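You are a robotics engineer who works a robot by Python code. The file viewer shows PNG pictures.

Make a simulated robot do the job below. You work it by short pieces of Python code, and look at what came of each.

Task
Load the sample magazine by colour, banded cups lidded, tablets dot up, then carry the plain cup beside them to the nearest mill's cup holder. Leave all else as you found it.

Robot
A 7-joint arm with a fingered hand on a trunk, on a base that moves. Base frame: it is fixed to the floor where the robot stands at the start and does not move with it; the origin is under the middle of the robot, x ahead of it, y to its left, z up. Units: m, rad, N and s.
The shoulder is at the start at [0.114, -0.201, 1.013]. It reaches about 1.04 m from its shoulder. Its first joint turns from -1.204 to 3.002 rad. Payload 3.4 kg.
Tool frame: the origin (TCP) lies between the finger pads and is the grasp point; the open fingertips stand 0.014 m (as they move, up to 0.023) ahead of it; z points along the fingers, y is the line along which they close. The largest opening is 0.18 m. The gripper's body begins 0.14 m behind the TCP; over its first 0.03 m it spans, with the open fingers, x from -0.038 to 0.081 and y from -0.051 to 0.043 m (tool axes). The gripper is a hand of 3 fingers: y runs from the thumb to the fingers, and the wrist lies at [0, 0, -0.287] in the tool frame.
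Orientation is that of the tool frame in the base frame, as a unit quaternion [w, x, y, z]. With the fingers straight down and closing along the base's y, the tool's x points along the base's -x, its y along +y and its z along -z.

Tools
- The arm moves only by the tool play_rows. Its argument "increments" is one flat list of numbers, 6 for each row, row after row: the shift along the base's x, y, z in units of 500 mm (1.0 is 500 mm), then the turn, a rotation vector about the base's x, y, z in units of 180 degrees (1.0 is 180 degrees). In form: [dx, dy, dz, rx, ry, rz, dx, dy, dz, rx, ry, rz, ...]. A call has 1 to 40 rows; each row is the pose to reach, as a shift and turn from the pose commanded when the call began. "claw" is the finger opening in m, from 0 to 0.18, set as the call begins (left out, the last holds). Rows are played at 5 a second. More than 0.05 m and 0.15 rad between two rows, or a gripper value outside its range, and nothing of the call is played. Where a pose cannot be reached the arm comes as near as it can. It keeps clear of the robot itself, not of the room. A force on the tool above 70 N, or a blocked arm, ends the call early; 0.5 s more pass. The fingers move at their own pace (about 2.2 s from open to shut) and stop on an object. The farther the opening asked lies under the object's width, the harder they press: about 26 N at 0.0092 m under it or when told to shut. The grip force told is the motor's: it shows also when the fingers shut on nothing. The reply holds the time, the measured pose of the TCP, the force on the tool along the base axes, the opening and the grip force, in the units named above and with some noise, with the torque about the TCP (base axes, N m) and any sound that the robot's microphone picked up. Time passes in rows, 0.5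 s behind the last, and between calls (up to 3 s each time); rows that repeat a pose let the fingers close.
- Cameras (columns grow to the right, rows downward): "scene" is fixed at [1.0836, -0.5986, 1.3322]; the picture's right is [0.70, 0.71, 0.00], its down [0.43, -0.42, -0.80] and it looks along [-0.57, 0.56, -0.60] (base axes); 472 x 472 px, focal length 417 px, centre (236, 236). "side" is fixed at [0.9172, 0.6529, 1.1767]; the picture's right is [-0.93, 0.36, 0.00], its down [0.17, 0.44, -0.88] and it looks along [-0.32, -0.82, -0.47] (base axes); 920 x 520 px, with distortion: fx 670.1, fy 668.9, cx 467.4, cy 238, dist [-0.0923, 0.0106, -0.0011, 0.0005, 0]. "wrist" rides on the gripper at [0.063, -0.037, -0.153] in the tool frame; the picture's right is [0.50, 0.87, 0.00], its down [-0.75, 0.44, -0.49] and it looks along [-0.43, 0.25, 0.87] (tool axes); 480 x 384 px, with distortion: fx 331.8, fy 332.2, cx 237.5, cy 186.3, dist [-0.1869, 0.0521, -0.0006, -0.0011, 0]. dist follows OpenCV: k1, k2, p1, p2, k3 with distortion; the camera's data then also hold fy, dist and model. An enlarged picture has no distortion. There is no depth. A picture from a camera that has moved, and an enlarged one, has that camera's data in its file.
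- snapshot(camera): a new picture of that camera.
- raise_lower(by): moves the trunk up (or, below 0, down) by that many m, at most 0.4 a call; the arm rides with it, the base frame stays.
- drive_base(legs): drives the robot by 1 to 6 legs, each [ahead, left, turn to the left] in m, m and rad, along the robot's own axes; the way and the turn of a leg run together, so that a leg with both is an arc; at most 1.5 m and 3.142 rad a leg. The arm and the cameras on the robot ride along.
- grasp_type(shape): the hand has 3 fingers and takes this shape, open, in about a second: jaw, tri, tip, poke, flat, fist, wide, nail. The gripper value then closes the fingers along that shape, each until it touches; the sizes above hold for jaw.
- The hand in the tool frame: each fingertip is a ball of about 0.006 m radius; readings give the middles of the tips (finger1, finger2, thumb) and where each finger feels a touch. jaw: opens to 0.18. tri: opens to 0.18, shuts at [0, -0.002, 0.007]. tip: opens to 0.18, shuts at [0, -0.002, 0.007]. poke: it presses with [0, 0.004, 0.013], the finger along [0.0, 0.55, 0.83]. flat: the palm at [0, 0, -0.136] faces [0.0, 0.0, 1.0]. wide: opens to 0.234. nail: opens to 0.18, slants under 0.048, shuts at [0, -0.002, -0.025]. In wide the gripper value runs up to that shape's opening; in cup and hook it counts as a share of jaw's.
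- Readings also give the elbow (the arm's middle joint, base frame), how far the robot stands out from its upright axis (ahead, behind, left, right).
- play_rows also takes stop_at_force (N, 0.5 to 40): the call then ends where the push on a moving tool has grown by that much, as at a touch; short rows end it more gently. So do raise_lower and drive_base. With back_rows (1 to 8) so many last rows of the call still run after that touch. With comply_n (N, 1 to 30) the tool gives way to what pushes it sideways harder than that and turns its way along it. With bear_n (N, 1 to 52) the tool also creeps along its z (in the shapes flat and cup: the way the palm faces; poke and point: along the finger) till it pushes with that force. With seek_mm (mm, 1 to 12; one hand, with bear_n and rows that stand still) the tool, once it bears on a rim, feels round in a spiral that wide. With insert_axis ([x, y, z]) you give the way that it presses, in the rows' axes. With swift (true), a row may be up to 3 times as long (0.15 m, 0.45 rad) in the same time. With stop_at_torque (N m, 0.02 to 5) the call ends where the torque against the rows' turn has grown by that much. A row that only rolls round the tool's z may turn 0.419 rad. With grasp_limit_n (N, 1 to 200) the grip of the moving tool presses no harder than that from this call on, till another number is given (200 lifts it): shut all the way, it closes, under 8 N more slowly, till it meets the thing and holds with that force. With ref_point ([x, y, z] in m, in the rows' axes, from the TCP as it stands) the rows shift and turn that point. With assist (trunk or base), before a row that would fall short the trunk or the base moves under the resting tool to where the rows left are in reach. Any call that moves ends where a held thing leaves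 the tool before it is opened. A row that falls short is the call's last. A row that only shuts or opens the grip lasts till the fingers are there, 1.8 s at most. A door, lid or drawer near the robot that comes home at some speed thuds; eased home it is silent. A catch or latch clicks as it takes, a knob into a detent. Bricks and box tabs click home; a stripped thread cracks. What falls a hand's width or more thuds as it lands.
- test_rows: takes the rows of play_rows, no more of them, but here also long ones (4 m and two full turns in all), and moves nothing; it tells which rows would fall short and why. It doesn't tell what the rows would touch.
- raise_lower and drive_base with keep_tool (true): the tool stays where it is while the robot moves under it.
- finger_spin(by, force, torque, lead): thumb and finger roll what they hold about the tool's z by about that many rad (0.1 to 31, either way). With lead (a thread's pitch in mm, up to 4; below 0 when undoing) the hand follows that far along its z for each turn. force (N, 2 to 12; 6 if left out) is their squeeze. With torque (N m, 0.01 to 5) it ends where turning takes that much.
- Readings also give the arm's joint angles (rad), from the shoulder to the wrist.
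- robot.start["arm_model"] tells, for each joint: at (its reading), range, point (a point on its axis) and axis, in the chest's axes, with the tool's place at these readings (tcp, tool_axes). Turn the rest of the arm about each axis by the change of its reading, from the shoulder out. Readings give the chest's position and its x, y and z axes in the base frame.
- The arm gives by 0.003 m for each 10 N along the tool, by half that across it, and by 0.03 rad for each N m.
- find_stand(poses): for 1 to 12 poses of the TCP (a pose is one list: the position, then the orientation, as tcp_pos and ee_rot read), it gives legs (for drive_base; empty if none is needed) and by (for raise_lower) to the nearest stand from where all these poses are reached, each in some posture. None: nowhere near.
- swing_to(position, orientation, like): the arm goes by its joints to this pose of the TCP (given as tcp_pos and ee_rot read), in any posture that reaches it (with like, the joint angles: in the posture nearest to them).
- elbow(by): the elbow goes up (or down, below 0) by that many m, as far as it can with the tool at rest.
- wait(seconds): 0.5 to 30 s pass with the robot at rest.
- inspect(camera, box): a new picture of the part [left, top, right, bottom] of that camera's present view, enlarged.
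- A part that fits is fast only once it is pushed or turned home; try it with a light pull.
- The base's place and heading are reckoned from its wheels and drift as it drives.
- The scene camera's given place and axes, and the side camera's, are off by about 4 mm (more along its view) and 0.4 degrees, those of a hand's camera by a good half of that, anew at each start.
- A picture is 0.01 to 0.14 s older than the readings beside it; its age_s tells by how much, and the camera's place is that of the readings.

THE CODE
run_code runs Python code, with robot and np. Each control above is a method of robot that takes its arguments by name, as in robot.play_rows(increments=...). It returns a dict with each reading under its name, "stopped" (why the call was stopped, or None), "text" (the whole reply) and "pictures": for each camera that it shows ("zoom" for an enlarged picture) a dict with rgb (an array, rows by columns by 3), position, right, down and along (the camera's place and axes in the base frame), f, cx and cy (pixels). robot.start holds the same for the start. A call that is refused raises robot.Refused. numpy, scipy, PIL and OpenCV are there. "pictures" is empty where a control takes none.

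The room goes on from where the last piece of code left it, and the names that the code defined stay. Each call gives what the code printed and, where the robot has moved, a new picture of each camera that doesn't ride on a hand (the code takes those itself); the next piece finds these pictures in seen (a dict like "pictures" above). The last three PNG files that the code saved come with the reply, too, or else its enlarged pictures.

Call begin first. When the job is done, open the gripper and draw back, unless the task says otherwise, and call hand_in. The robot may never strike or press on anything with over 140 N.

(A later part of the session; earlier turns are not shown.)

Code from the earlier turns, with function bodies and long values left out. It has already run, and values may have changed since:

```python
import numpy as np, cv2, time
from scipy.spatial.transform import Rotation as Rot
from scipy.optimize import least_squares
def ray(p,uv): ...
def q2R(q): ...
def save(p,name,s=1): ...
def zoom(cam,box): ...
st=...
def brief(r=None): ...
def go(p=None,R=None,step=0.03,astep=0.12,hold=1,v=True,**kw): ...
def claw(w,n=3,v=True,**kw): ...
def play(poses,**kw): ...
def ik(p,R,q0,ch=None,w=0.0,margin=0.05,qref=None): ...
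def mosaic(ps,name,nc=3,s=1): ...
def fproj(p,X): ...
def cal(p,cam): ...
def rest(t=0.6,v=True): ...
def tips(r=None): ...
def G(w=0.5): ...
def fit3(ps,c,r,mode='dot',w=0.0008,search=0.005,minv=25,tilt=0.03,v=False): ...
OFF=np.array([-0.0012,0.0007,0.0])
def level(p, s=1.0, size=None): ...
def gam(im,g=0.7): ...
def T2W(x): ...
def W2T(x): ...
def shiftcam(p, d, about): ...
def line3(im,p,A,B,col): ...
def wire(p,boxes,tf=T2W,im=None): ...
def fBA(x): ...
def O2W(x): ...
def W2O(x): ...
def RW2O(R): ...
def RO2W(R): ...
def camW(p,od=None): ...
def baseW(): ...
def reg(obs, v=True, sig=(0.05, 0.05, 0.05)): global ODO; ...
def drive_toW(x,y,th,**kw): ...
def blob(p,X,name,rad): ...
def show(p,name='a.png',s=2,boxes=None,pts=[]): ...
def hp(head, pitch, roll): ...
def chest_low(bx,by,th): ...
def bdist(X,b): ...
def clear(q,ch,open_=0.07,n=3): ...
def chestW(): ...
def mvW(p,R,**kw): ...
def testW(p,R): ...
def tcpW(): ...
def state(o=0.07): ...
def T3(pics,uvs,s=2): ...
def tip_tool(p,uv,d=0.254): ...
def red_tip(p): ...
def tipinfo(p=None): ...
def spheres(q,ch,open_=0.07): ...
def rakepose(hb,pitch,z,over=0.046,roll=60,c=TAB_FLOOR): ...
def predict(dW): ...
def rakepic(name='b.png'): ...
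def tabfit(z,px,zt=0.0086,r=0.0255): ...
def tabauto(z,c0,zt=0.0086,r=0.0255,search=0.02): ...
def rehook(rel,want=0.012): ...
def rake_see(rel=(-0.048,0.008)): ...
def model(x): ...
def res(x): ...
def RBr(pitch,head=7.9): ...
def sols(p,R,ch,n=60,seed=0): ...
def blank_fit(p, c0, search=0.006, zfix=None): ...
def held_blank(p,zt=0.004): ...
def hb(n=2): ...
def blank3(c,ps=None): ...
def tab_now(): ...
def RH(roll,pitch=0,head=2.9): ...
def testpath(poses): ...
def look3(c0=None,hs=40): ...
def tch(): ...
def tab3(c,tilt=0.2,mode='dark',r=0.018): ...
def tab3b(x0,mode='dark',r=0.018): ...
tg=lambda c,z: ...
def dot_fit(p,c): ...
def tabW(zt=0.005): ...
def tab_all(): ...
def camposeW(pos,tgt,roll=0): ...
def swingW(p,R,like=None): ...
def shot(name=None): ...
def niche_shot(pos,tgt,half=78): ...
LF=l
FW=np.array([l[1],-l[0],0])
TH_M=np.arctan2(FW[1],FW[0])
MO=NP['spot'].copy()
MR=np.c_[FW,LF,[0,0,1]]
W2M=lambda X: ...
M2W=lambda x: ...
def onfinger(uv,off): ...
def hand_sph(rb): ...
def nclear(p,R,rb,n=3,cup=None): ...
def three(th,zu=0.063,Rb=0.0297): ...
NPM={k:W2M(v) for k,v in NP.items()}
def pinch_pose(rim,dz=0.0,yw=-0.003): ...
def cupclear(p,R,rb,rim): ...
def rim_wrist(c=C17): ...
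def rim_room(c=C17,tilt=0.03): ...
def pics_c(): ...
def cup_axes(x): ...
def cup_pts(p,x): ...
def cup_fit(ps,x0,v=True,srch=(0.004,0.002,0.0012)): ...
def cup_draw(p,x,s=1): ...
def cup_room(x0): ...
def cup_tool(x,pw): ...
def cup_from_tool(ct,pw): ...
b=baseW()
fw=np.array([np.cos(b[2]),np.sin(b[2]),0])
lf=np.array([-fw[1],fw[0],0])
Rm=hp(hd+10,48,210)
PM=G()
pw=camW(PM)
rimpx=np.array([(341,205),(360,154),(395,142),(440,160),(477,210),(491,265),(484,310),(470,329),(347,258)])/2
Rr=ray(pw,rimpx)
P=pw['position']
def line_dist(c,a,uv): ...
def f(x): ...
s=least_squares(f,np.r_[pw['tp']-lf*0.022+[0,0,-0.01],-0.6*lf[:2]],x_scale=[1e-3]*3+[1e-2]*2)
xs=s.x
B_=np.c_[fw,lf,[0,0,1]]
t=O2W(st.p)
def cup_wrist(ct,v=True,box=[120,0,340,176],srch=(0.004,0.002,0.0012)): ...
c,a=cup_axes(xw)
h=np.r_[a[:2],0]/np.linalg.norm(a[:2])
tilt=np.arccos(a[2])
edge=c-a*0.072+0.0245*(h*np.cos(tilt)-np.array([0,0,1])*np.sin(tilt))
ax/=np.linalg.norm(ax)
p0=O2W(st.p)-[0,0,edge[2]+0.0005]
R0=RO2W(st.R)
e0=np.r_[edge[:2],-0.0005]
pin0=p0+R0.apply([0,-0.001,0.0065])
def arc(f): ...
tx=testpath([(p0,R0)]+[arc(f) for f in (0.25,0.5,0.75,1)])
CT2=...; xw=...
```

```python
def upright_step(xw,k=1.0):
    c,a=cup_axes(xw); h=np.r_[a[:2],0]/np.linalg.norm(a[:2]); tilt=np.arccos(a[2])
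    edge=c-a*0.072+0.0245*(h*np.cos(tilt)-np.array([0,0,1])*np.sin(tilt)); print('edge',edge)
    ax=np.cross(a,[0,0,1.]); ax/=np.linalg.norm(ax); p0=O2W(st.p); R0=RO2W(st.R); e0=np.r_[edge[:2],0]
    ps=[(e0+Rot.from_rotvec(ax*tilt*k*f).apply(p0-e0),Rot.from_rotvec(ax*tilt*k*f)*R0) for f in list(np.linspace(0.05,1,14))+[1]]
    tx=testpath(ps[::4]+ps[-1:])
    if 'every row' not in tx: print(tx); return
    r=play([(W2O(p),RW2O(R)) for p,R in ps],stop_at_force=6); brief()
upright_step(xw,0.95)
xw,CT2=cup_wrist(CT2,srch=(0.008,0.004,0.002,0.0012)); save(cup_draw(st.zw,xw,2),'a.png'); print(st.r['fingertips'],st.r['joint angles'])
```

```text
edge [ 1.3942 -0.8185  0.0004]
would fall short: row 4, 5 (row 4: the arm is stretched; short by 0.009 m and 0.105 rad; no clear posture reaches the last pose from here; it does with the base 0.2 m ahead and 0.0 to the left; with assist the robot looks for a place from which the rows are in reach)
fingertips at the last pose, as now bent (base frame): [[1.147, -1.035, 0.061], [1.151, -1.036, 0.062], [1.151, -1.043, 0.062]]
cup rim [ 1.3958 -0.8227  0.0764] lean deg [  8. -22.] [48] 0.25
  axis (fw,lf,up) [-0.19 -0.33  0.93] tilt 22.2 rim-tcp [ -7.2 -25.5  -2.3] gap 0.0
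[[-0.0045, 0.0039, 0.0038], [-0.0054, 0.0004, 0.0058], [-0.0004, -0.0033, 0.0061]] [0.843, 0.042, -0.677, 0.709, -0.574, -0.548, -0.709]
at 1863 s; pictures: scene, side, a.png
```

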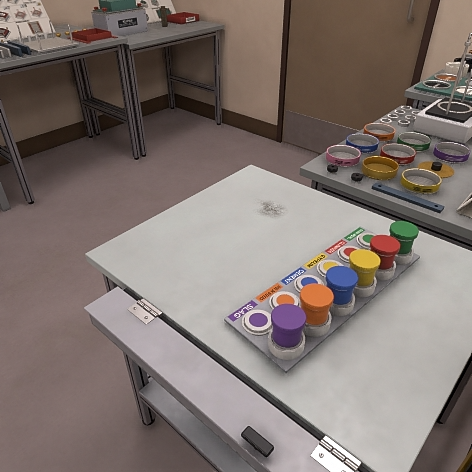

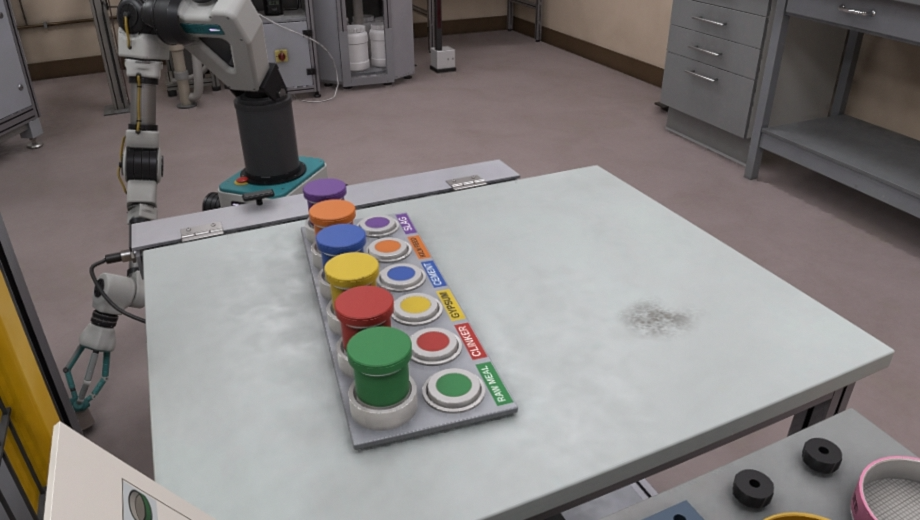

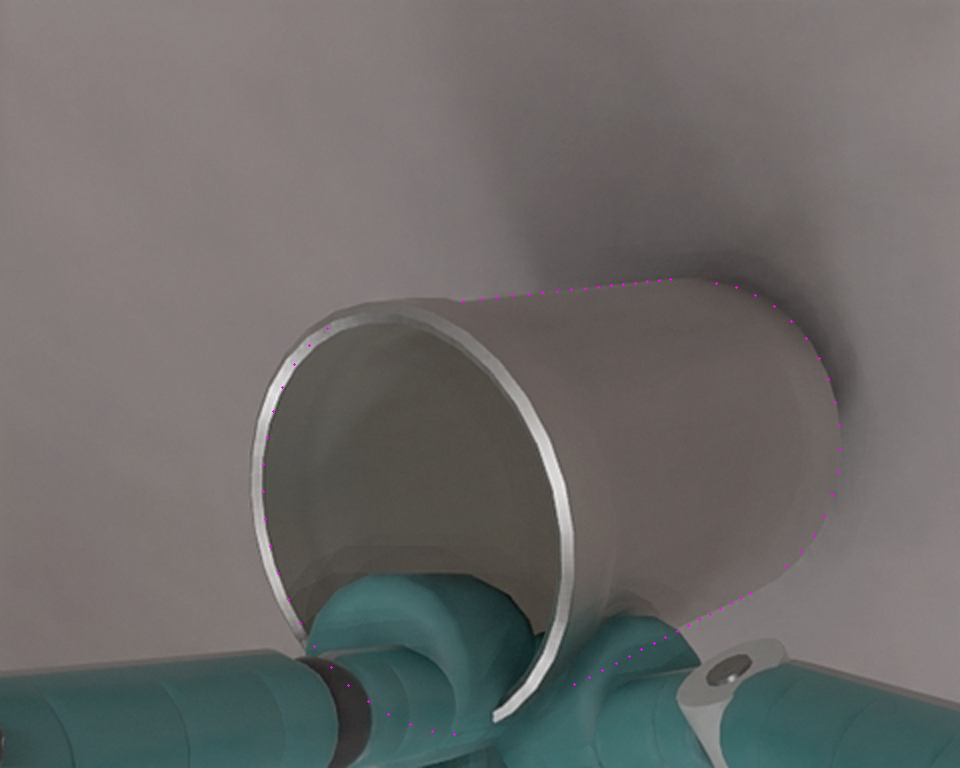

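```python
upright_step(xw,0.5)
xw,CT2=cup_wrist(CT2,srch=(0.008,0.004,0.002,0.0012)); i1=cup_draw(st.zw,xw)
c,a=cup_axes(xw); tilt=np.arccos(a[2])
if tilt<np.radians(16):
    h=np.r_[a[:2],0]/np.linalg.norm(a[:2]); edge=c-a*0.072+0.0245*(h*np.cos(tilt)-np.array([0,0,1])*np.sin(tilt)); e0=np.r_[edge[:2],0]
    ax=np.cross(a,[0,0,1.]); ax/=np.linalg.norm(ax); p0=O2W(st.p)
    claw(0.012,n=5); print(st.r['fingertips'])
    r=play([(W2O(e0+Rot.from_rotvec(ax*tilt*f).apply(p0-e0)+[0,0,0.002*f]),st.R) for f in list(np.linspace(0.1,1,8))+[1]],stop_at_force=4); brief()
    claw(0.018,n=4)
    CF=e0-h*0.0245+[0,0,0.072]; pw=camW(G())
    xw,CT2=cup_wrist(cup_tool(np.r_[CF,0,0],pw),srch=(0.008,0.004,0.002,0.0012))
mosaic([i1,cup_draw(st.zw,xw)],'a.png',2)
```

```text
edge [ 1.3942 -0.8184  0.0005]
t 1867.0 pos [1.1487, -1.0522, 0.0733] dp [0.2 1.5 0.2] dR [-0.001 -0.     0.   ] F [0.1, 0.0, 0.6] T [-0.02, 0.0, -0.01] gap 0.0 gf 22.0 stop None touch: [-, [-0.005, -0.0005, 0.0069], [-0.0008, -0.0032, 0.0075]]
cup rim [ 1.3858 -0.8087  0.0789] lean deg [ 2.3 -9.7] [46] 0.45
  axis (fw,lf,up) [-0.1  -0.14  0.99] tilt 9.9 rim-tcp [-11.2 -22.7   5.9] gap 0.0
t 1870.7 pos [1.1479, -1.0516, 0.0728] dp [-0.6  2.1 -0.3] dR [0.001 0.001 0.001] F [-0.3, 0.7, 0.0] T [-0.03, -0.02, 0.01] gap 0.0102 gf 0.1 stop None
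[[0.0096, 0.0059, 0.0079], [-0.0107, 0.0053, 0.0064], [0.0005, -0.0127, 0.0078]]
t 1873.2 pos [1.1471, -1.0411, 0.0663] dp [-0.7  0.6 -1.8] dR [-0.     0.003 -0.   ] F [1.2, 0.2, 0.1] T [0.0, 0.03, 0.0] gap 0.0117 gf 0.0 stop None touch: [-, -, [-0.0023, -0.0082, 0.006]]
t 1874.6 pos [1.1471, -1.0411, 0.0662] dp [-0.7  0.6 -1.9] dR [-0.     0.003 -0.   ] F [0.3, -0.5, 0.4] T [0.01, 0.0, -0.01] gap 0.0178 gf 0.0 stop None touch: [-, -, [-0.0019, -0.0108, 0.0057]]
cup rim [ 1.3931 -0.7951  0.0745] lean deg [-2.9 -1.9] [44] 0.31
  axis (fw,lf,up) [-0.06  0.02  1.  ] tilt 3.5 rim-tcp [ -1.9 -28.6   8.3] gap 0.0164
at 1876 s; pictures: scene, side, a.png
```

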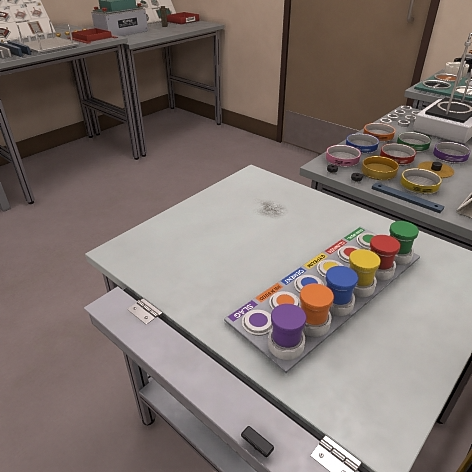

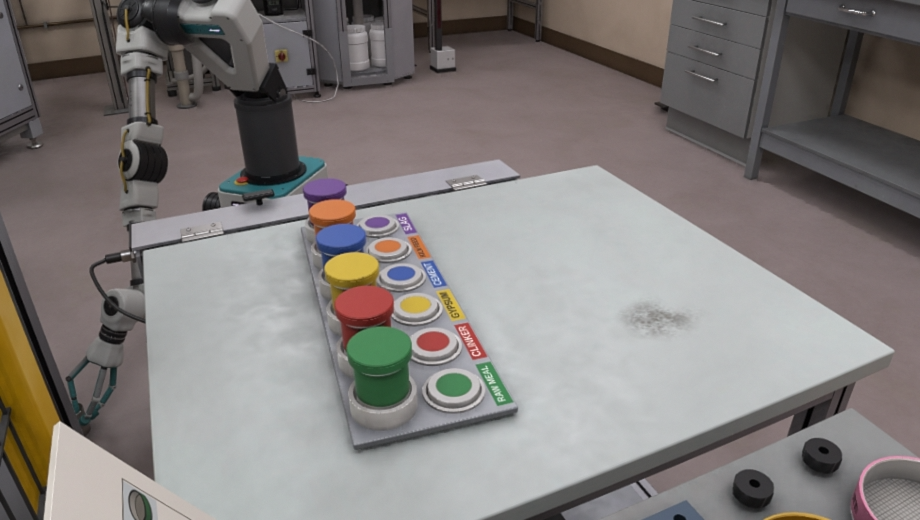

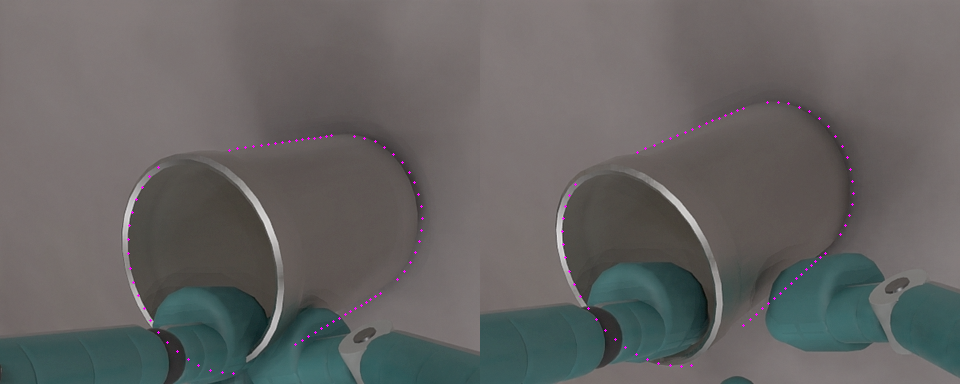

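```python
c,a=cup_axes(xw); d=c-tcpW(); d[2]=0; d/=np.linalg.norm(d)
r=go(W2O(O2W(st.p)+d*0.003+[0,0,0.002]),step=0.002,stop_at_force=2)
r=go(st.p+[0,0,0.035],step=0.004,stop_at_force=2)
pw=camW(G()); xw,CT2=cup_wrist(cup_tool(np.r_[c[:2],0.073,0,0],pw),box=[140,0,360,176]); save(cup_draw(st.pw,xw,2),'a.png'); print(W2M(xw[:3]))
```

```text
t 1876.8 pos [1.1475, -1.043, 0.0689] dp [-2.1  1.2 -1.2] dR [-0.     0.003 -0.   ] F [-0.8, -0.1, 0.1] T [-0.01, 0.0, 0.04] gap 0.0161 gf 0.1 stop None
t 1880.2 pos [1.1481, -1.0446, 0.1036] dp [-1.5 -0.4 -1.5] dR [-0.002  0.002  0.   ] F [0.0, 1.0, -0.4] T [0.01, 0.0, 0.01] gap 0.0161 gf 0.1 stop None
cup rim [ 1.3948 -0.7929  0.0744] lean deg [-2.3 -1.3] [50] 0.46
  axis (fw,lf,up) [-0.04  0.02  1.  ] tilt 2.6 rim-tcp [  2.1 -25.  -29.4] gap 0.0161
[-0.3556  0.0333 -0.3206]
at 1881 s; pictures: scene, side, a.png
```

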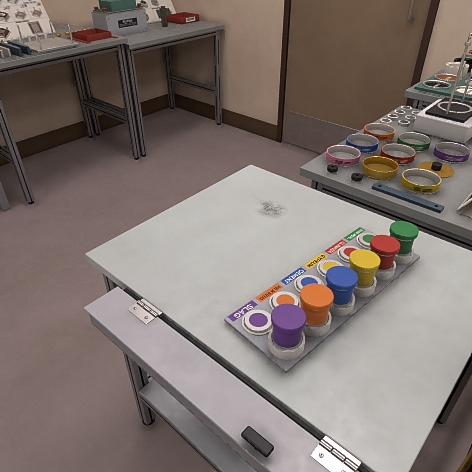

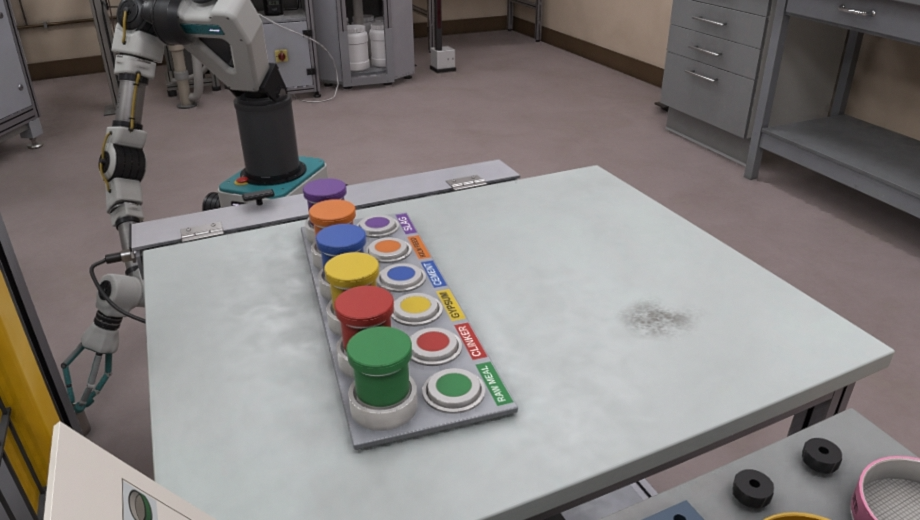

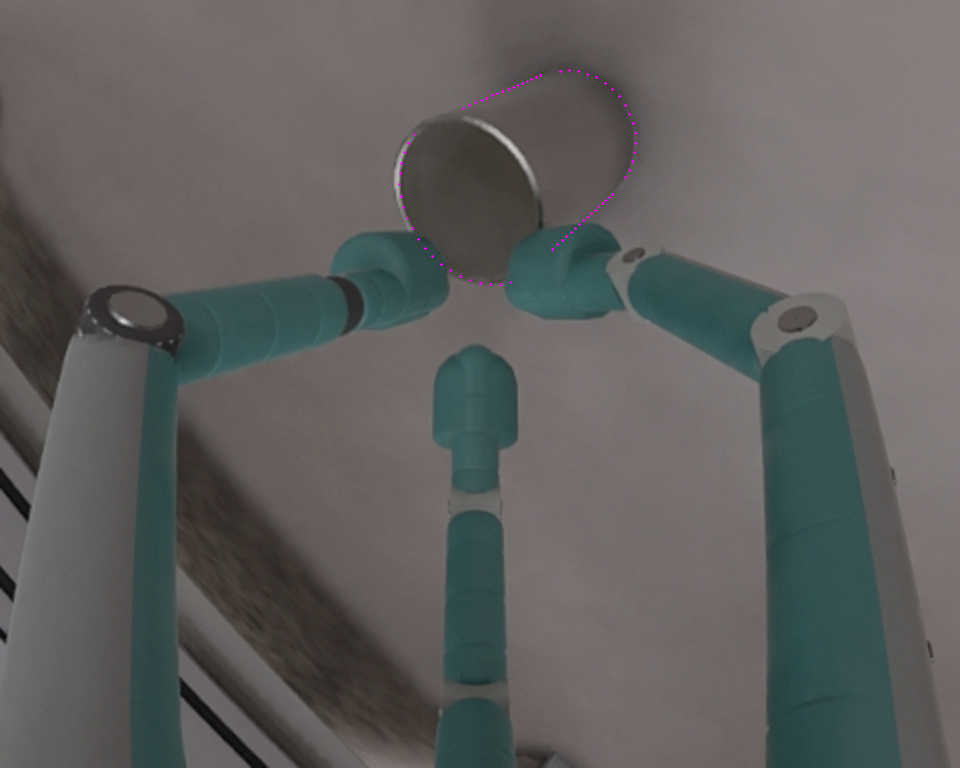

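```python
CFL=np.r_[xw[:2],0.072]
t=O2W(st.p); r=go(W2O(t+[0,0,0.10]),step=0.02,v=False)
hd=np.degrees(TH_M); t=M2W([-0.40,0,0.10]); r=go(W2O(t),RW2O(hp(hd,50,210)),step=0.03,v=False); r=go(st.p,RW2O(hp(hd,50,120)),astep=0.14,claw=0.04); print(st.r['joint angles'])
B1=M2W([-1.0,0.2,0]); drive_toW(B1[0],B1[1],TH_M); print(W2M(np.r_[baseW()[:2],0]),baseW()[2]-TH_M)
mvW(M2W([-0.17,0,0.11]),hp(hd,50,120),n=2,step=0.02); print(st.r['joint angles'])
def marks(p,s=2,keys=('nTL','nTR','nBL','nBR','scrL','scrR','shFL','shFR','spot','redR','redL','pin')):
    im=cv2.resize(gam(p['rgb']),None,fx=s,fy=s,interpolation=cv2.INTER_CUBIC).copy()
    for k in keys:
        u=fproj(p,M2W(NPM[k]))*s; cv2.circle(im,(int(u[0]),int(u[1])),3,(255,0,255),-1); print(k,u.round(),end='; ')
    return im
PM=G(); save(marks(camW(PM)),'a.png')
```

```text
t 1889.5 pos [1.1563, -1.1168, 0.4942] dp [ 0.2  0.1 -0.8] dR [-0.006  0.006  0.   ] F [0.1, -0.1, 0.8] T [-0.01, -0.01, -0.02] gap 0.0379 gf 0.0 stop None
[0.679, 0.152, -0.332, 2.21, -0.042, -1.587, 0.318]
base [0.5762, -1.3807, 0.75] tcp [1.2293, -1.017, 0.4936] None []
[-1.0043  0.2017 -0.395 ] 0.0009737854833021808
t 1893.8 pos [1.3233, -0.9589, 0.5052] dp [-1.2  1.4  0.2] dR [-0.     0.001 -0.005] F [-0.2, 0.3, 0.3] T [-0.01, -0.02, 0.02] gap 0.0379 gf 0.1 stop None
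[0.929, 0.138, -0.288, 1.901, 0.016, -1.522, 0.323]
nTL [1061.  270.]; nTR [691. 644.]; nBL [644.  16.]; nBR [441. 343.]; scrL [695. 116.]; scrR [498. 402.]; shFL [628.  36.]; shFR [431. 353.]; spot [570. 225.]; redR [581. 381.]; redL [719. 191.]; pin [538. 342.];
at 1894 s; pictures: scene, side, a.png
```

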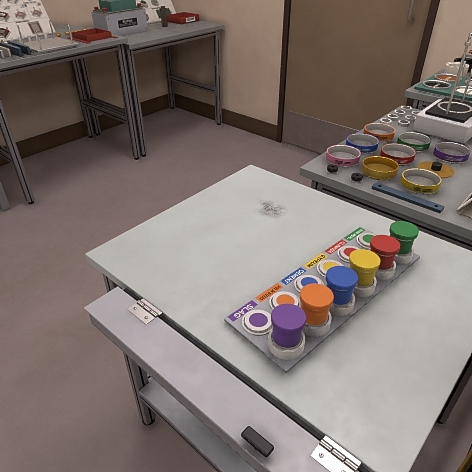

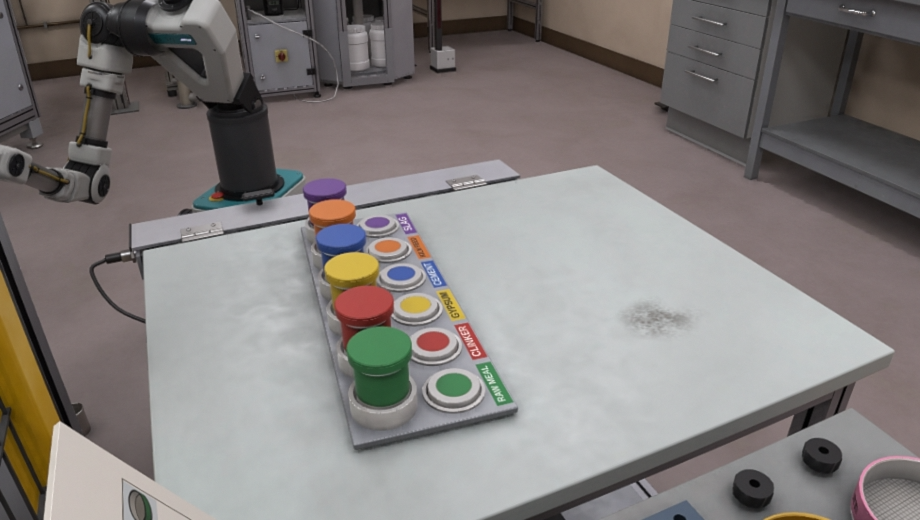

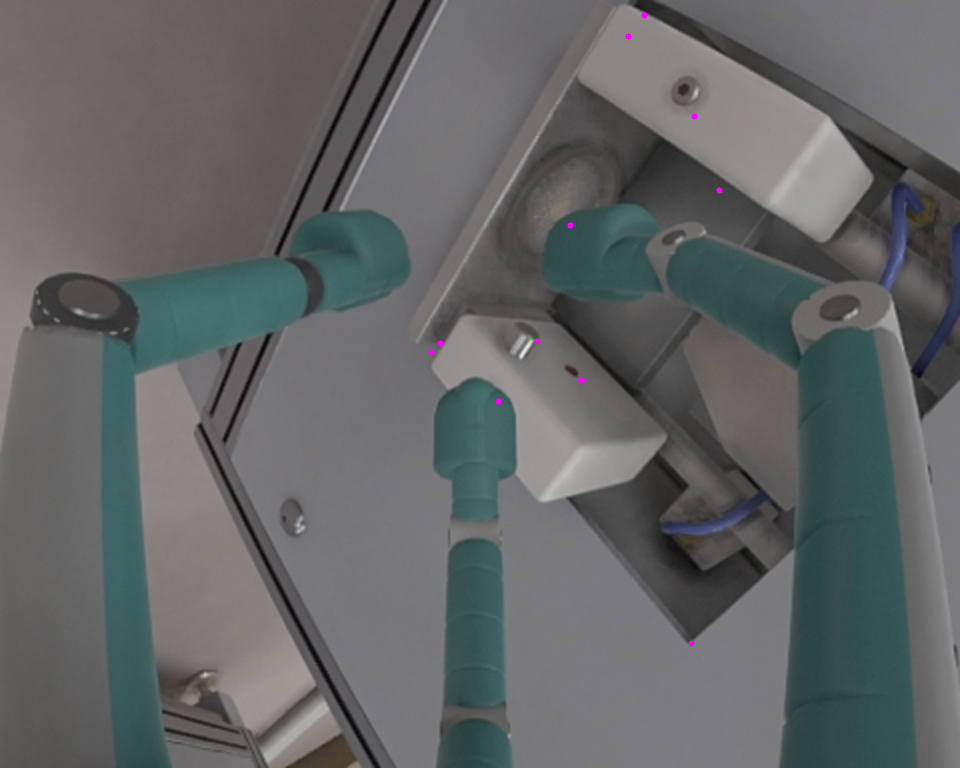

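```python
def regM(obs):
    global MO,MR,FW,LF,TH_M
    def fr(x): return MO+MR@x[:3],Rot.from_euler('z',x[3]).as_matrix()@MR
    def f(x):
        o,R=fr(x); return np.r_[np.concatenate([(fproj(p,o+R@NPM[k])-np.array(uv))/(p['f']/332) for p,k,uv in obs]),x/[0.03,0.03,0.003,0.03]]
    s=least_squares(f,np.zeros(4),loss='soft_l1',x_scale=[1e-3]*3+[1e-2]); MO,MR=fr(s.x); FW,LF=MR[:,0],MR[:,1]; TH_M=np.arctan2(FW[1],FW[0])
    print('shift mm',(s.x[:3]*1000).round(1),'deg',np.degrees(s.x[3]).round(2),'res',s.fun[:-4].round(1))
pw=camW(PM); OB=[(pw,k,np.array(u)/2) for k,u in dict(scrL=(683,90),redR=(571,370),nTR=(690,640),shFR=(418,343),spot=(556,206)).items()]
regM(OB); hd=np.degrees(TH_M)
mvW(M2W([-0.11,0.0,0.09]),hp(hd,55,120),n=2,step=0.01,stop_at_force=4); PM2=G(); save(marks(camW(PM2)),'a.png'); print(st.r['joint angles'])
```

```text
shift mm [-14.9   6.4  -1.3] deg 1.49 res [-0.5 -0.4  0.8 -0.4 -0.9  0.6 -0.1 -0.3  1.8  1.3]
t 1897.5 pos [1.3564, -0.9264, 0.4848] dp [1.2 0.5 1.1] dR [ 0.001 -0.003 -0.004] F [-1.3, 0.6, 0.5] T [-0.01, 0.01, -0.03] gap 0.0379 gf 0.0 stop None
nTL [1196.  286.]; nTR [668. 750.]; nBL [639. -13.]; nBR [407. 368.]; scrL [679.  86.]; scrR [443. 440.]; shFL [606.  -2.]; shFR [380. 378.]; spot [547. 233.]; redR [553. 418.]; redL [720. 188.]; pin [495. 369.]; [1.066, 0.129, -0.291, 1.676, 0.091, -1.51, 0.288]
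at 1898 s; pictures: scene, side, a.png
```

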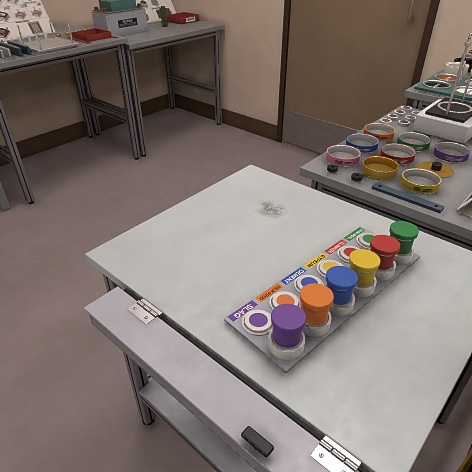

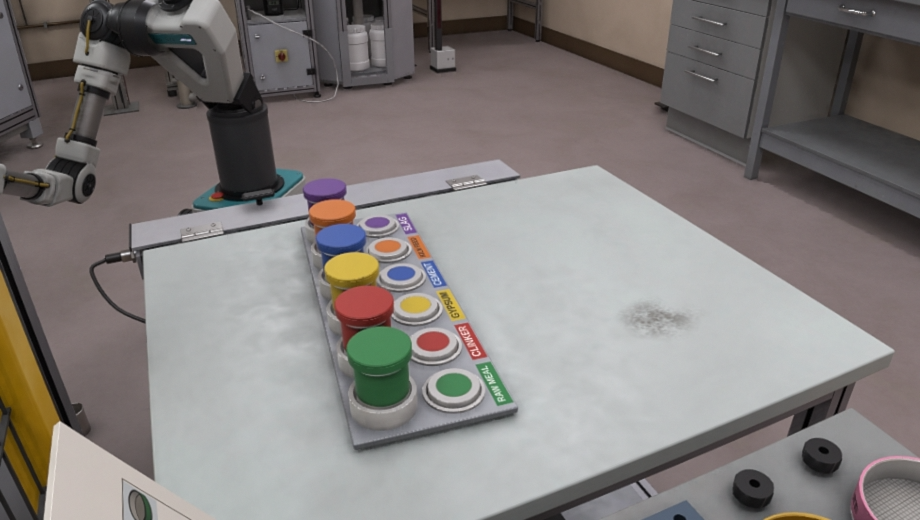

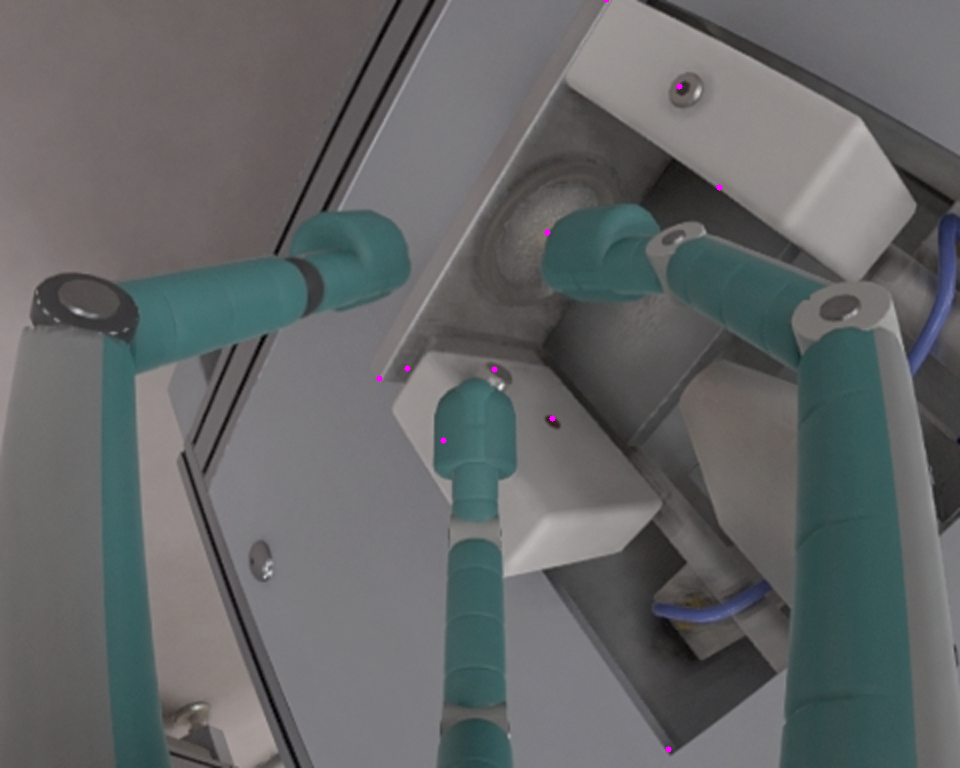

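```python
pw=camW(PM2); OB+=[(pw,k,np.array(u)/2) for k,u in dict(scrL=(681,89),redR=(552,421),nTR=(671,754)).items()]; regM(OB); hd=np.degrees(TH_M)
p3,R3m,r3=three(58,zu=0.064); R3=hp(hd,58,120); print(p3,r3,nclear(p3,R3m,[0.021]*3,3))
def tchM():
    return [None if (t is None or isinstance(t,str)) else (W2M(O2W(np.array(st.r['tcp_pos'])+q2R(st.r['ee_rot']).apply(t)))*1000).round(1) for t in (st.r.get('touch') or [])]
mvW(M2W(p3+[-0.10,0,0.006]),R3,n=3,step=0.008,claw=0.030,stop_at_force=4)
ok=mvW(M2W(p3),R3,n=3,step=0.005,stop_at_force=3,tol=0.0008); print(W2M(tcpW()),tchM())
if ok:
    for g in (0.040,0.046,0.051,0.056,0.061,0.066):
        claw(g,n=4,v=False); rest(0.5,v=False); t=tchM(); print(g,'gap',st.r['finger_gap'],'F',st.r['force'],'T',st.r['ft_torque'],t,np.round(st.r['fingertips'],4).tolist())
        if sum(x is not None for x in t)>=2: break
save(marks(camW(G())),'a.png')
```

```text
shift mm [-0.5 -0.1  0.9] deg -0.0 res [ 0.   0.   1.   0.3 -0.5  1.6 -0.   0.3  2.1  1.7 -0.4 -1.   0.5 -0.6 -1.1 -0.9]
[-0.0064 -0.      0.0615] 0.03190757860490602 [(4.9, 'blockL', 'mid0'), (4.9, 'blockR', 'mid1'), (16.9, 'funnel', 'prox0')]
t 1899.4 pos [1.3575, -0.9245, 0.4614] dp [-0.   0.3 -0.7] dR [ 0.002 -0.001 -0.001] F [-0.5, 0.2, 0.1] T [-0.02, 0.0, -0.02] gap 0.0295 gf 0.1 stop None
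t 1905.9 pos [1.4296, -0.8526, 0.4571] dp [0.6 2.2 1. ] dR [ 0.001  0.002 -0.001] F [0.5, -0.2, -0.8] T [0.01, 0.01, 0.03] gap 0.0295 gf 0.0 stop None
[-0.0044  0.0011  0.0625] []
0.04 gap 0.0394 F [-0.3, -0.1, -0.9] T [0.04, -0.01, 0.0] [] [[0.0227, 0.0121, 0.007], [-0.0226, 0.013, 0.007], [0.0002, -0.0266, 0.0073]]
0.046 gap 0.0451 F [-1.7, 0.4, -0.4] T [0.01, -0.03, 0.03] [] [[0.0251, 0.0133, 0.0069], [-0.025, 0.015, 0.0074], [-0.0001, -0.0287, 0.0072]]
0.051 gap 0.0503 F [0.3, 0.3, 0.3] T [-0.03, -0.01, -0.02] [] [[0.027, 0.0166, 0.0068], [-0.0267, 0.0167, 0.0064], [0.0003, -0.0328, 0.0067]]
0.056 gap 0.0547 F [1.6, -1.5, -0.1] T [0.1, 0.06, 0.03] [array([  0.7,  59. , 111.2]), None, None] [[0.0294, 0.0172, 0.0073], [-0.029, 0.017, 0.0063], [-0.0002, -0.0339, 0.0073]]
0.061 gap 0.0594 F [1.9, -2.2, -0.6] T [0.03, -0.02, 0.04] [array([ -2.2,  59.2, 110.8]), array([ -3.4, -59.7, 110.6]), None] [[0.0301, 0.0198, 0.0085], [-0.0298, 0.0191, 0.0069], [0.0008, -0.0368, 0.0066]]
nTL [3829.   95.]; nTR [518. 992.]; nBL [ 535. -130.]; nBR [262. 395.]; scrL [502. -67.]; scrR [211. 507.]; shFL [ 438. -153.]; shFR [180. 411.]; spot [401. 213.]; redR [392. 478.]; redL [616. 127.]; pin [288. 407.];
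at 1915 s; pictures: scene, side, a.png
```

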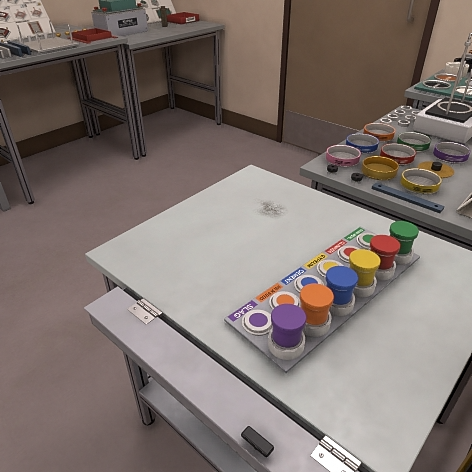

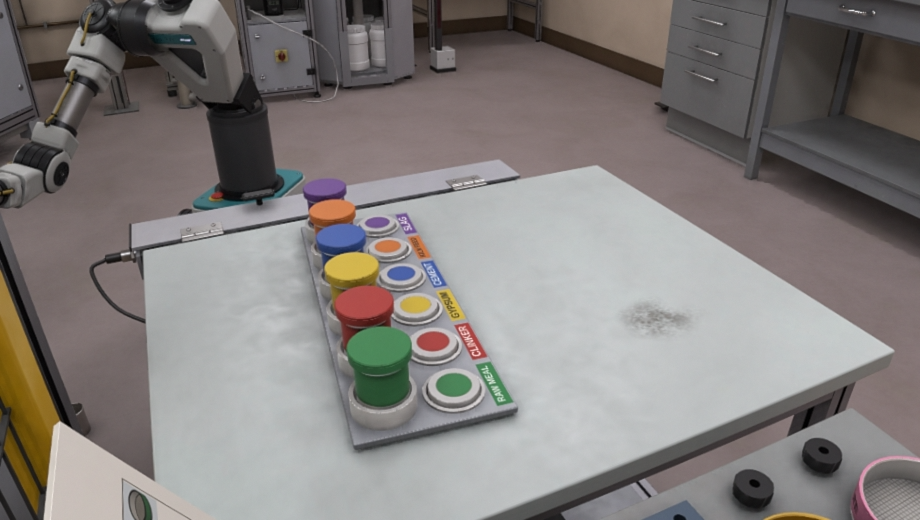

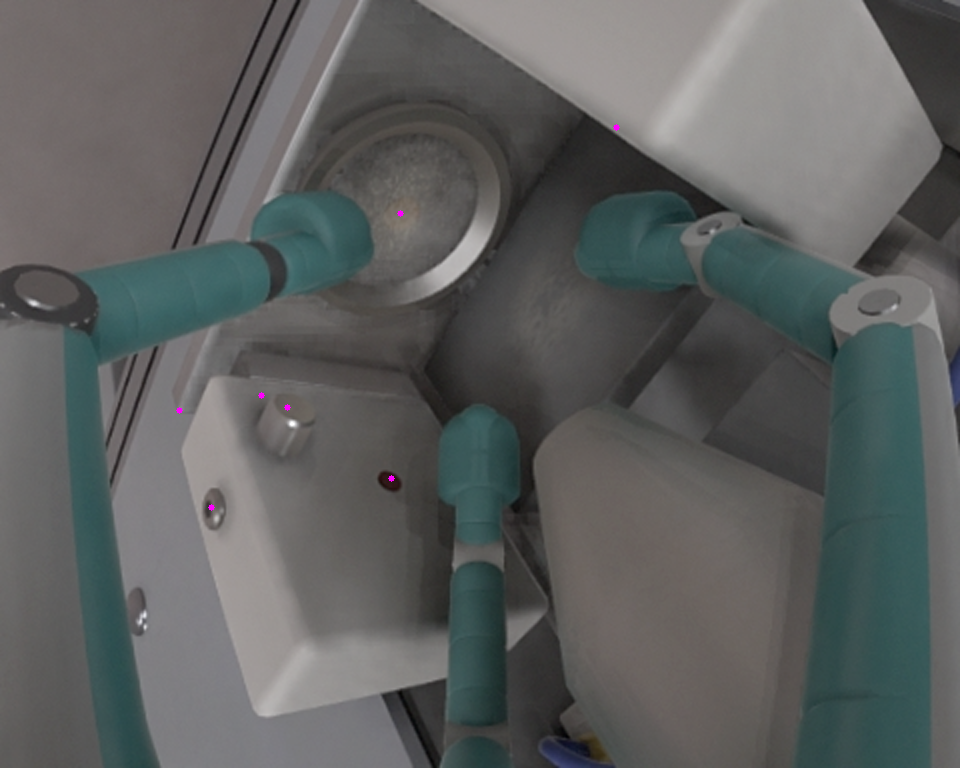

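```python
claw(0.034,n=4,v=False)
r=go(W2O(M2W(p3+[-0.10,0,0.006])),step=0.008,stop_at_force=4)
q0=np.array(st.r['joint angles']); ch=chestW()
def armface(p,R):
    q,e=ik(M2W(p),R,q0,ch,w=0.01); S=spheres(q,ch,0.05); o=[(round((0.005-W2M(s[0])[0]-s[1])*1000),s[2]) for s in S if W2M(s[0])[2]+s[1]>0.193]
    return q.round(2),sorted(o)[:2]
for th in (58,62,66,70):
    p,R,r_=three(th,zu=0.064); print(th,p.round(4),'g',round(2*(r_-0.006),4),'grip',nclear(p,R,[r_]*3,4)[1:],'| out',nclear(p+[0,0,0.016],R,[r_+0.005]*3,4)[1:],armface(p,hp(hd,th,120)))
print(W2M(CFL))
```

```text
t 1921.7 pos [1.3571, -0.9261, 0.4609] dp [-0.4 -1.3 -1.2] dR [-0.002 -0.001 -0.004] F [0.3, -0.3, 0.3] T [-0.01, 0.02, 0.0] gap 0.0348 gf 0.1 stop None
58 [-0.0064 -0.      0.0615] g 0.0518 grip [(-0.3, 'blockR', 'mid1'), (19.5, 'funnel', 'prox0'), (22.0, 'back', 'pad0')] | out [(1.4, 'blockR', 'k1_1'), (19.2, 'funnel', 'mid0'), (22.1, 'back', 'pad0')] (array([ 1.35,  0.09, -0.33,  1.12,  0.17, -1.28,  0.24]), [(49, 'palm'), (58, 'finger')])
62 [-0.0052  0.      0.0628] g 0.0508 grip [(0.2, 'blockR', 'mid1'), (14.8, 'funnel', 'palm'), (20.7, 'back', 'pad0')] | out [(1.8, 'blockR', 'k1_1'), (16.3, 'funnel', 'prox0'), (20.7, 'back', 'pad0')] (array([ 1.41,  0.08, -0.34,  1.03,  0.2 , -1.33,  0.23]), [(38, 'palm'), (48, 'finger')])
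66 [-0.0042  0.      0.0641] g 0.05 grip [(0.6, 'blockR', 'mid1'), (9.8, 'funnel', 'palm'), (19.5, 'back', 'pad0')] | out [(2.0, 'blockR', 'k1_1'), (12.9, 'funnel', 'prox0'), (17.7, 'faceT', 'prox0')] (array([ 1.49,  0.07, -0.35,  0.92,  0.23, -1.37,  0.22]), [(27, 'palm'), (38, 'finger')])
70 [-0.0033  0.      0.0653] g 0.0492 grip [(0.9, 'blockR', 'mid1'), (5.6, 'funnel', 'prox0'), (16.2, 'faceT', 'palm')] | out [(2.0, 'blockR', 'k1_1'), (10.2, 'faceT', 'prox0'), (11.0, 'funnel', 'prox0')] (array([ 1.57,  0.05, -0.37,  0.79,  0.27, -1.38,  0.2 ]), [(16, 'palm'), (27, 'palm')])
[-0.3394  0.0358 -0.3226]
at 1922 s; pictures: scene, side
```

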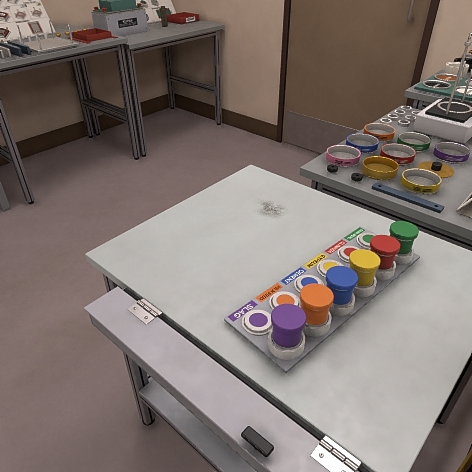

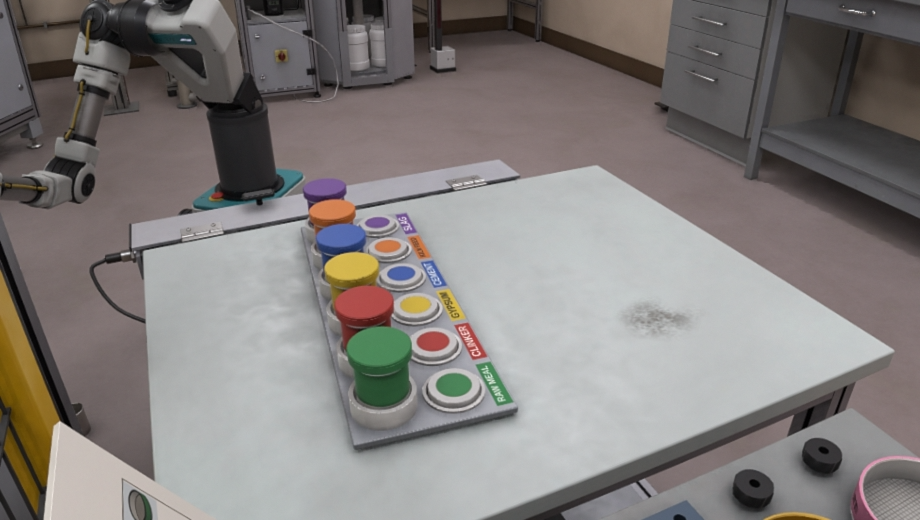

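```python
TH3=64; p3,R3m,r3=three(TH3,zu=0.063); R3=hp(hd,TH3,120); print(p3,r3)
def grip_pose(base_pt,dz=0): return np.array(base_pt)+MR@p3+[0,0,dz]
cb=np.r_[CFL[:2],0.0]
print(testpath([(M2W([-0.30,0.02,0.07]),R3),(grip_pose(cb,0.08),R3),(grip_pose(cb),R3)]))
go(W2O(M2W([-0.30,0.02,0.07])),RW2O(R3),step=0.025,v=False,claw=0.072)
mvW(grip_pose(cb,0.07),R3,n=2,step=0.025)
def cup_upright(c0,box=[130,20,350,196],srch=(0.008,0.004,0.002,0.0012)):
    p=G(); z=cal(zoom('wrist',box),'wrist'); z['tp']=p['tp']; z['tR']=p['tR']; z=camW(z); st.pw=camW(p); st.zw=z
    x=fit3([z],np.array(c0),0.0245,mode='ridge',w=0.0012,search=srch[0],minv=8,tilt=0.001,v=True)
    y=cup_fit([z],np.r_[x[:3],0,0],srch=srch[1:]); v=x[:3]-z['position']; X=z['position']+v*(c0[2]-z['position'][2])/v[2]; print('rim fit',x[:3],'on z',X); return X,y
X,y=cup_upright(CFL); save(cup_draw(st.zw,np.r_[X,0,0],2),'a.png')
```

```text
[-0.0047  0.      0.0625] 0.031189953377382576
every row is in reach
fingertips at the last pose, as now bent (base frame): [[1.158, -1.043, 0.061], [1.186, -1.071, 0.061], [1.15, -1.079, 0.047]]
t 1928.9 pos [1.1627, -1.0655, 0.1335] dp [0.1 0.1 1. ] dR [-0.003 -0.    -0.002] F [0.0, -0.1, -0.4] T [0.02, 0.04, -0.03] gap 0.0716 gf 0.0 stop None
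fit3 [80] 0.51
cup rim [ 1.3994 -0.7899  0.068 ] lean deg [0.6 1.3] [49] 0.43
rim fit [ 1.396  -0.7922  0.0745] on z [ 1.3975 -0.7916  0.072 ]
at 1929 s; pictures: scene, side, a.png
```

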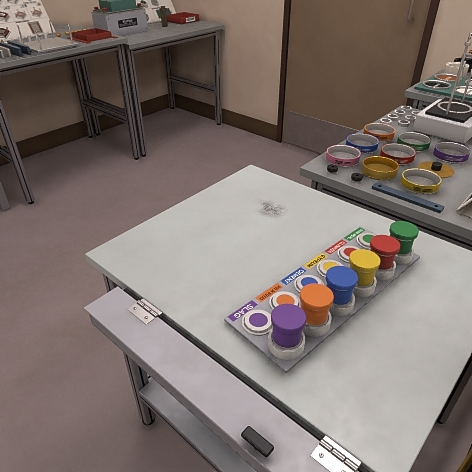

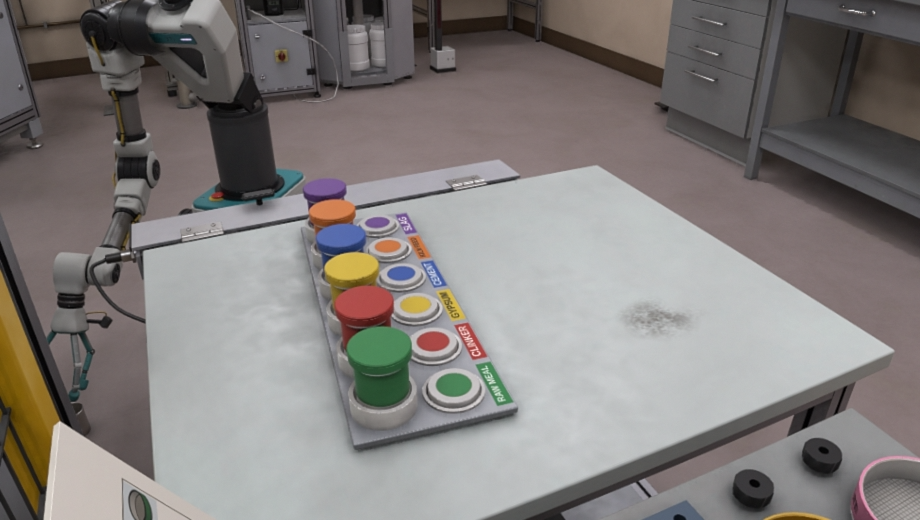

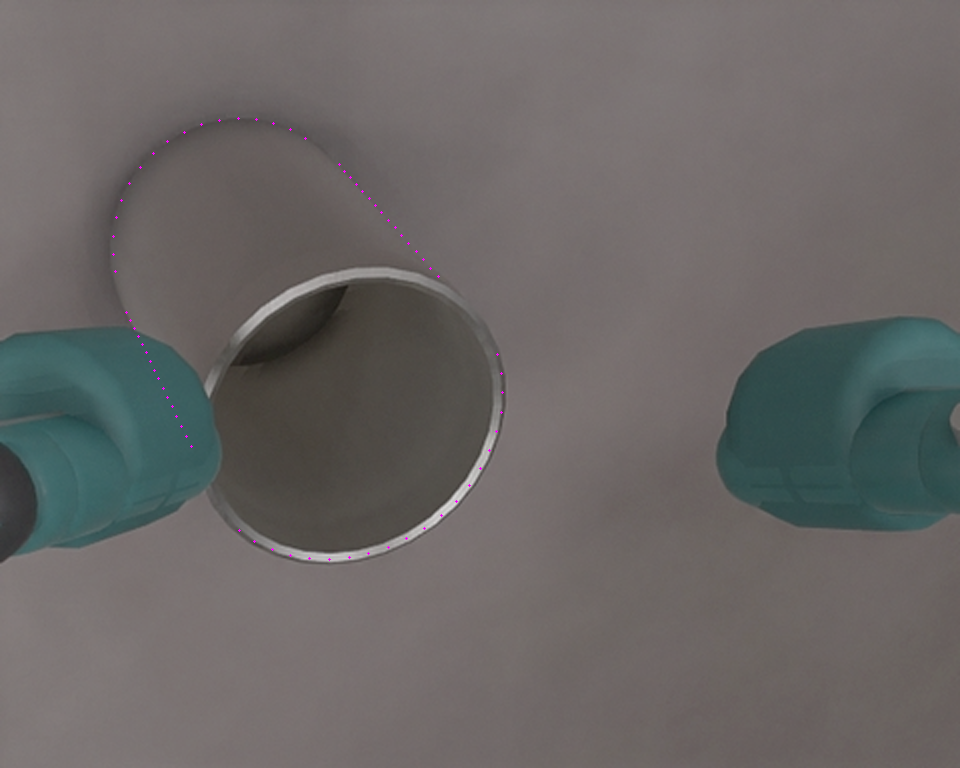

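```python
offv=R3.apply(OFF); offv[2]=0
cb=np.r_[X[:2],0]-offv; mvW(grip_pose(cb,0.03),R3,n=2,step=0.008,stop_at_force=3)
X,y=cup_upright(X,srch=(0.004,0.003,0.002,0.0012)); cb=np.r_[X[:2],0]-offv
ok=mvW(grip_pose(cb),R3,n=4,step=0.005,stop_at_force=2.5,tol=0.0009)
X,y=cup_upright(X,box=[130,50,350,226],srch=(0.004,0.003,0.002,0.0012)); e=(st.zw['tp']-grip_pose(np.r_[X[:2],0]-offv))@MR; print('err',e*1000); i1=cup_draw(st.zw,np.r_[X,0,0])
if ok and np.linalg.norm(e)<0.0025:
    claw(0.060,n=3,grasp_limit_n=13); claw(0.0,n=7); print(st.r['fingertips'])
    B_=MR; pw=camW(G()); CT3=cup_tool(np.r_[X,0,0],pw); BOXC=[130,50,350,226]
    xw,CT3=cup_wrist(CT3,box=BOXC)
    r=go(st.p+[0,0,0.012],step=0.003,hold=3); xw,CT3=cup_wrist(CT3,box=BOXC)
    rest(10); xw,CT3=cup_wrist(CT3,box=BOXC); print(st.r['fingertips'])
    mosaic([i1,cup_draw(st.zw,xw)],'a.png',2)
```

```text
t 1932.3 pos [1.1647, -1.0638, 0.0937] dp [0.5 0.5 1.2] dR [-0.003 -0.    -0.002] F [0.0, -1.0, -0.3] T [-0.02, 0.0, -0.03] gap 0.0716 gf 0.0 stop None
fit3 [80] 0.44
cup rim [ 1.4016 -0.7891  0.0687] lean deg [3.4 3.1] [56] 0.56
rim fit [ 1.3956 -0.7932  0.0752] on z [ 1.3981 -0.7922  0.072 ]
t 1935.7 pos [1.165, -1.0654, 0.0628] dp [ 0.3 -0.3  0.3] dR [-0.003 -0.    -0.002] F [0.4, -0.1, -0.5] T [0.02, 0.02, -0.06] gap 0.0716 gf 0.1 stop None
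fit3 [80] 0.47
cup rim [ 1.3974 -0.7915  0.0726] lean deg [0.4 0.2] [60] 0.36
rim fit [ 1.3959 -0.7924  0.075 ] on z [ 1.3989 -0.7911  0.072 ]
err [-1.2626 -0.3673  0.3448]
t 1937.5 pos [1.1639, -1.0654, 0.0631] dp [-0.8 -0.3  0.6] dR [-0.003 -0.    -0.002] F [0.1, 0.1, -1.0] T [0.02, 0.03, 0.02] gap 0.0598 gf 0.0 stop None
t 1939.7 pos [1.164, -1.0654, 0.0628] dp [-0.7 -0.3  0.3] dR [-0.003 -0.    -0.002] F [-1.0, 0.9, 0.2] T [-0.03, 0.06, -0.01] gap 0.0481 gf 13.2 stop None touch: [[0.0227, 0.0124, 0.0059], [-0.0227, 0.0134, 0.0061], [-0.0002, -0.025, 0.008]]
[[0.0259, 0.0147, 0.0068], [-0.0249, 0.0156, 0.0067], [0.0, -0.0291, 0.0056]]
cup rim [ 1.3969 -0.7919  0.073 ] lean deg [-0.2 -0.1] [48] 0.38
  axis (fw,lf,up) [-0.  0.  1.] tilt 0.2 rim-tcp [ 5.7 -0.4 10.2] gap 0.0481
t 1942.6 pos [1.1653, -1.0659, 0.0743] dp [ 0.6 -0.8 -0.2] dR [-0.003 -0.    -0.002] F [0.2, 0.3, -1.5] T [-0.02, 0.02, 0.01] gap 0.0484 gf 12.7 stop None touch: [[0.0234, 0.0131, 0.0057], [-0.0231, 0.013, 0.0063], [0.0003, -0.0255, 0.008]]
cup rim [ 1.397  -0.7936  0.0828] lean deg [-2.4 -3.9] [47] 0.26
  axis (fw,lf,up) [-0.08 -0.    1.  ] tilt 4.6 rim-tcp [ 3.8 -0.1  8.5] gap 0.0484
t 1953.1 pos [1.1652, -1.0658, 0.0743] dp [ 0.5 -0.7 -0.2] dR [-0.003 -0.    -0.002] F [0.7, 0.7, -2.1] T [-0.02, 0.02, 0.0] gap 0.0468 gf 13.0 stop None touch: [[0.0233, 0.0137, 0.0055], [-0.0238, 0.0149, 0.0062], [-0.0004, -0.024, 0.0083]]
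cup rim [ 1.3972 -0.793   0.0826] lean deg [-3.1 -4.3] [48] 0.22
  axis (fw,lf,up) [-0.09 -0.    1.  ] tilt 5.3 rim-tcp [ 4.2 -0.   8.3] gap 0.0468
[[0.0259, 0.0147, 0.0068], [-0.026, 0.0158, 0.0065], [0.0001, -0.0282, 0.0071]]
at 1954 s; pictures: scene, side, a.png
```

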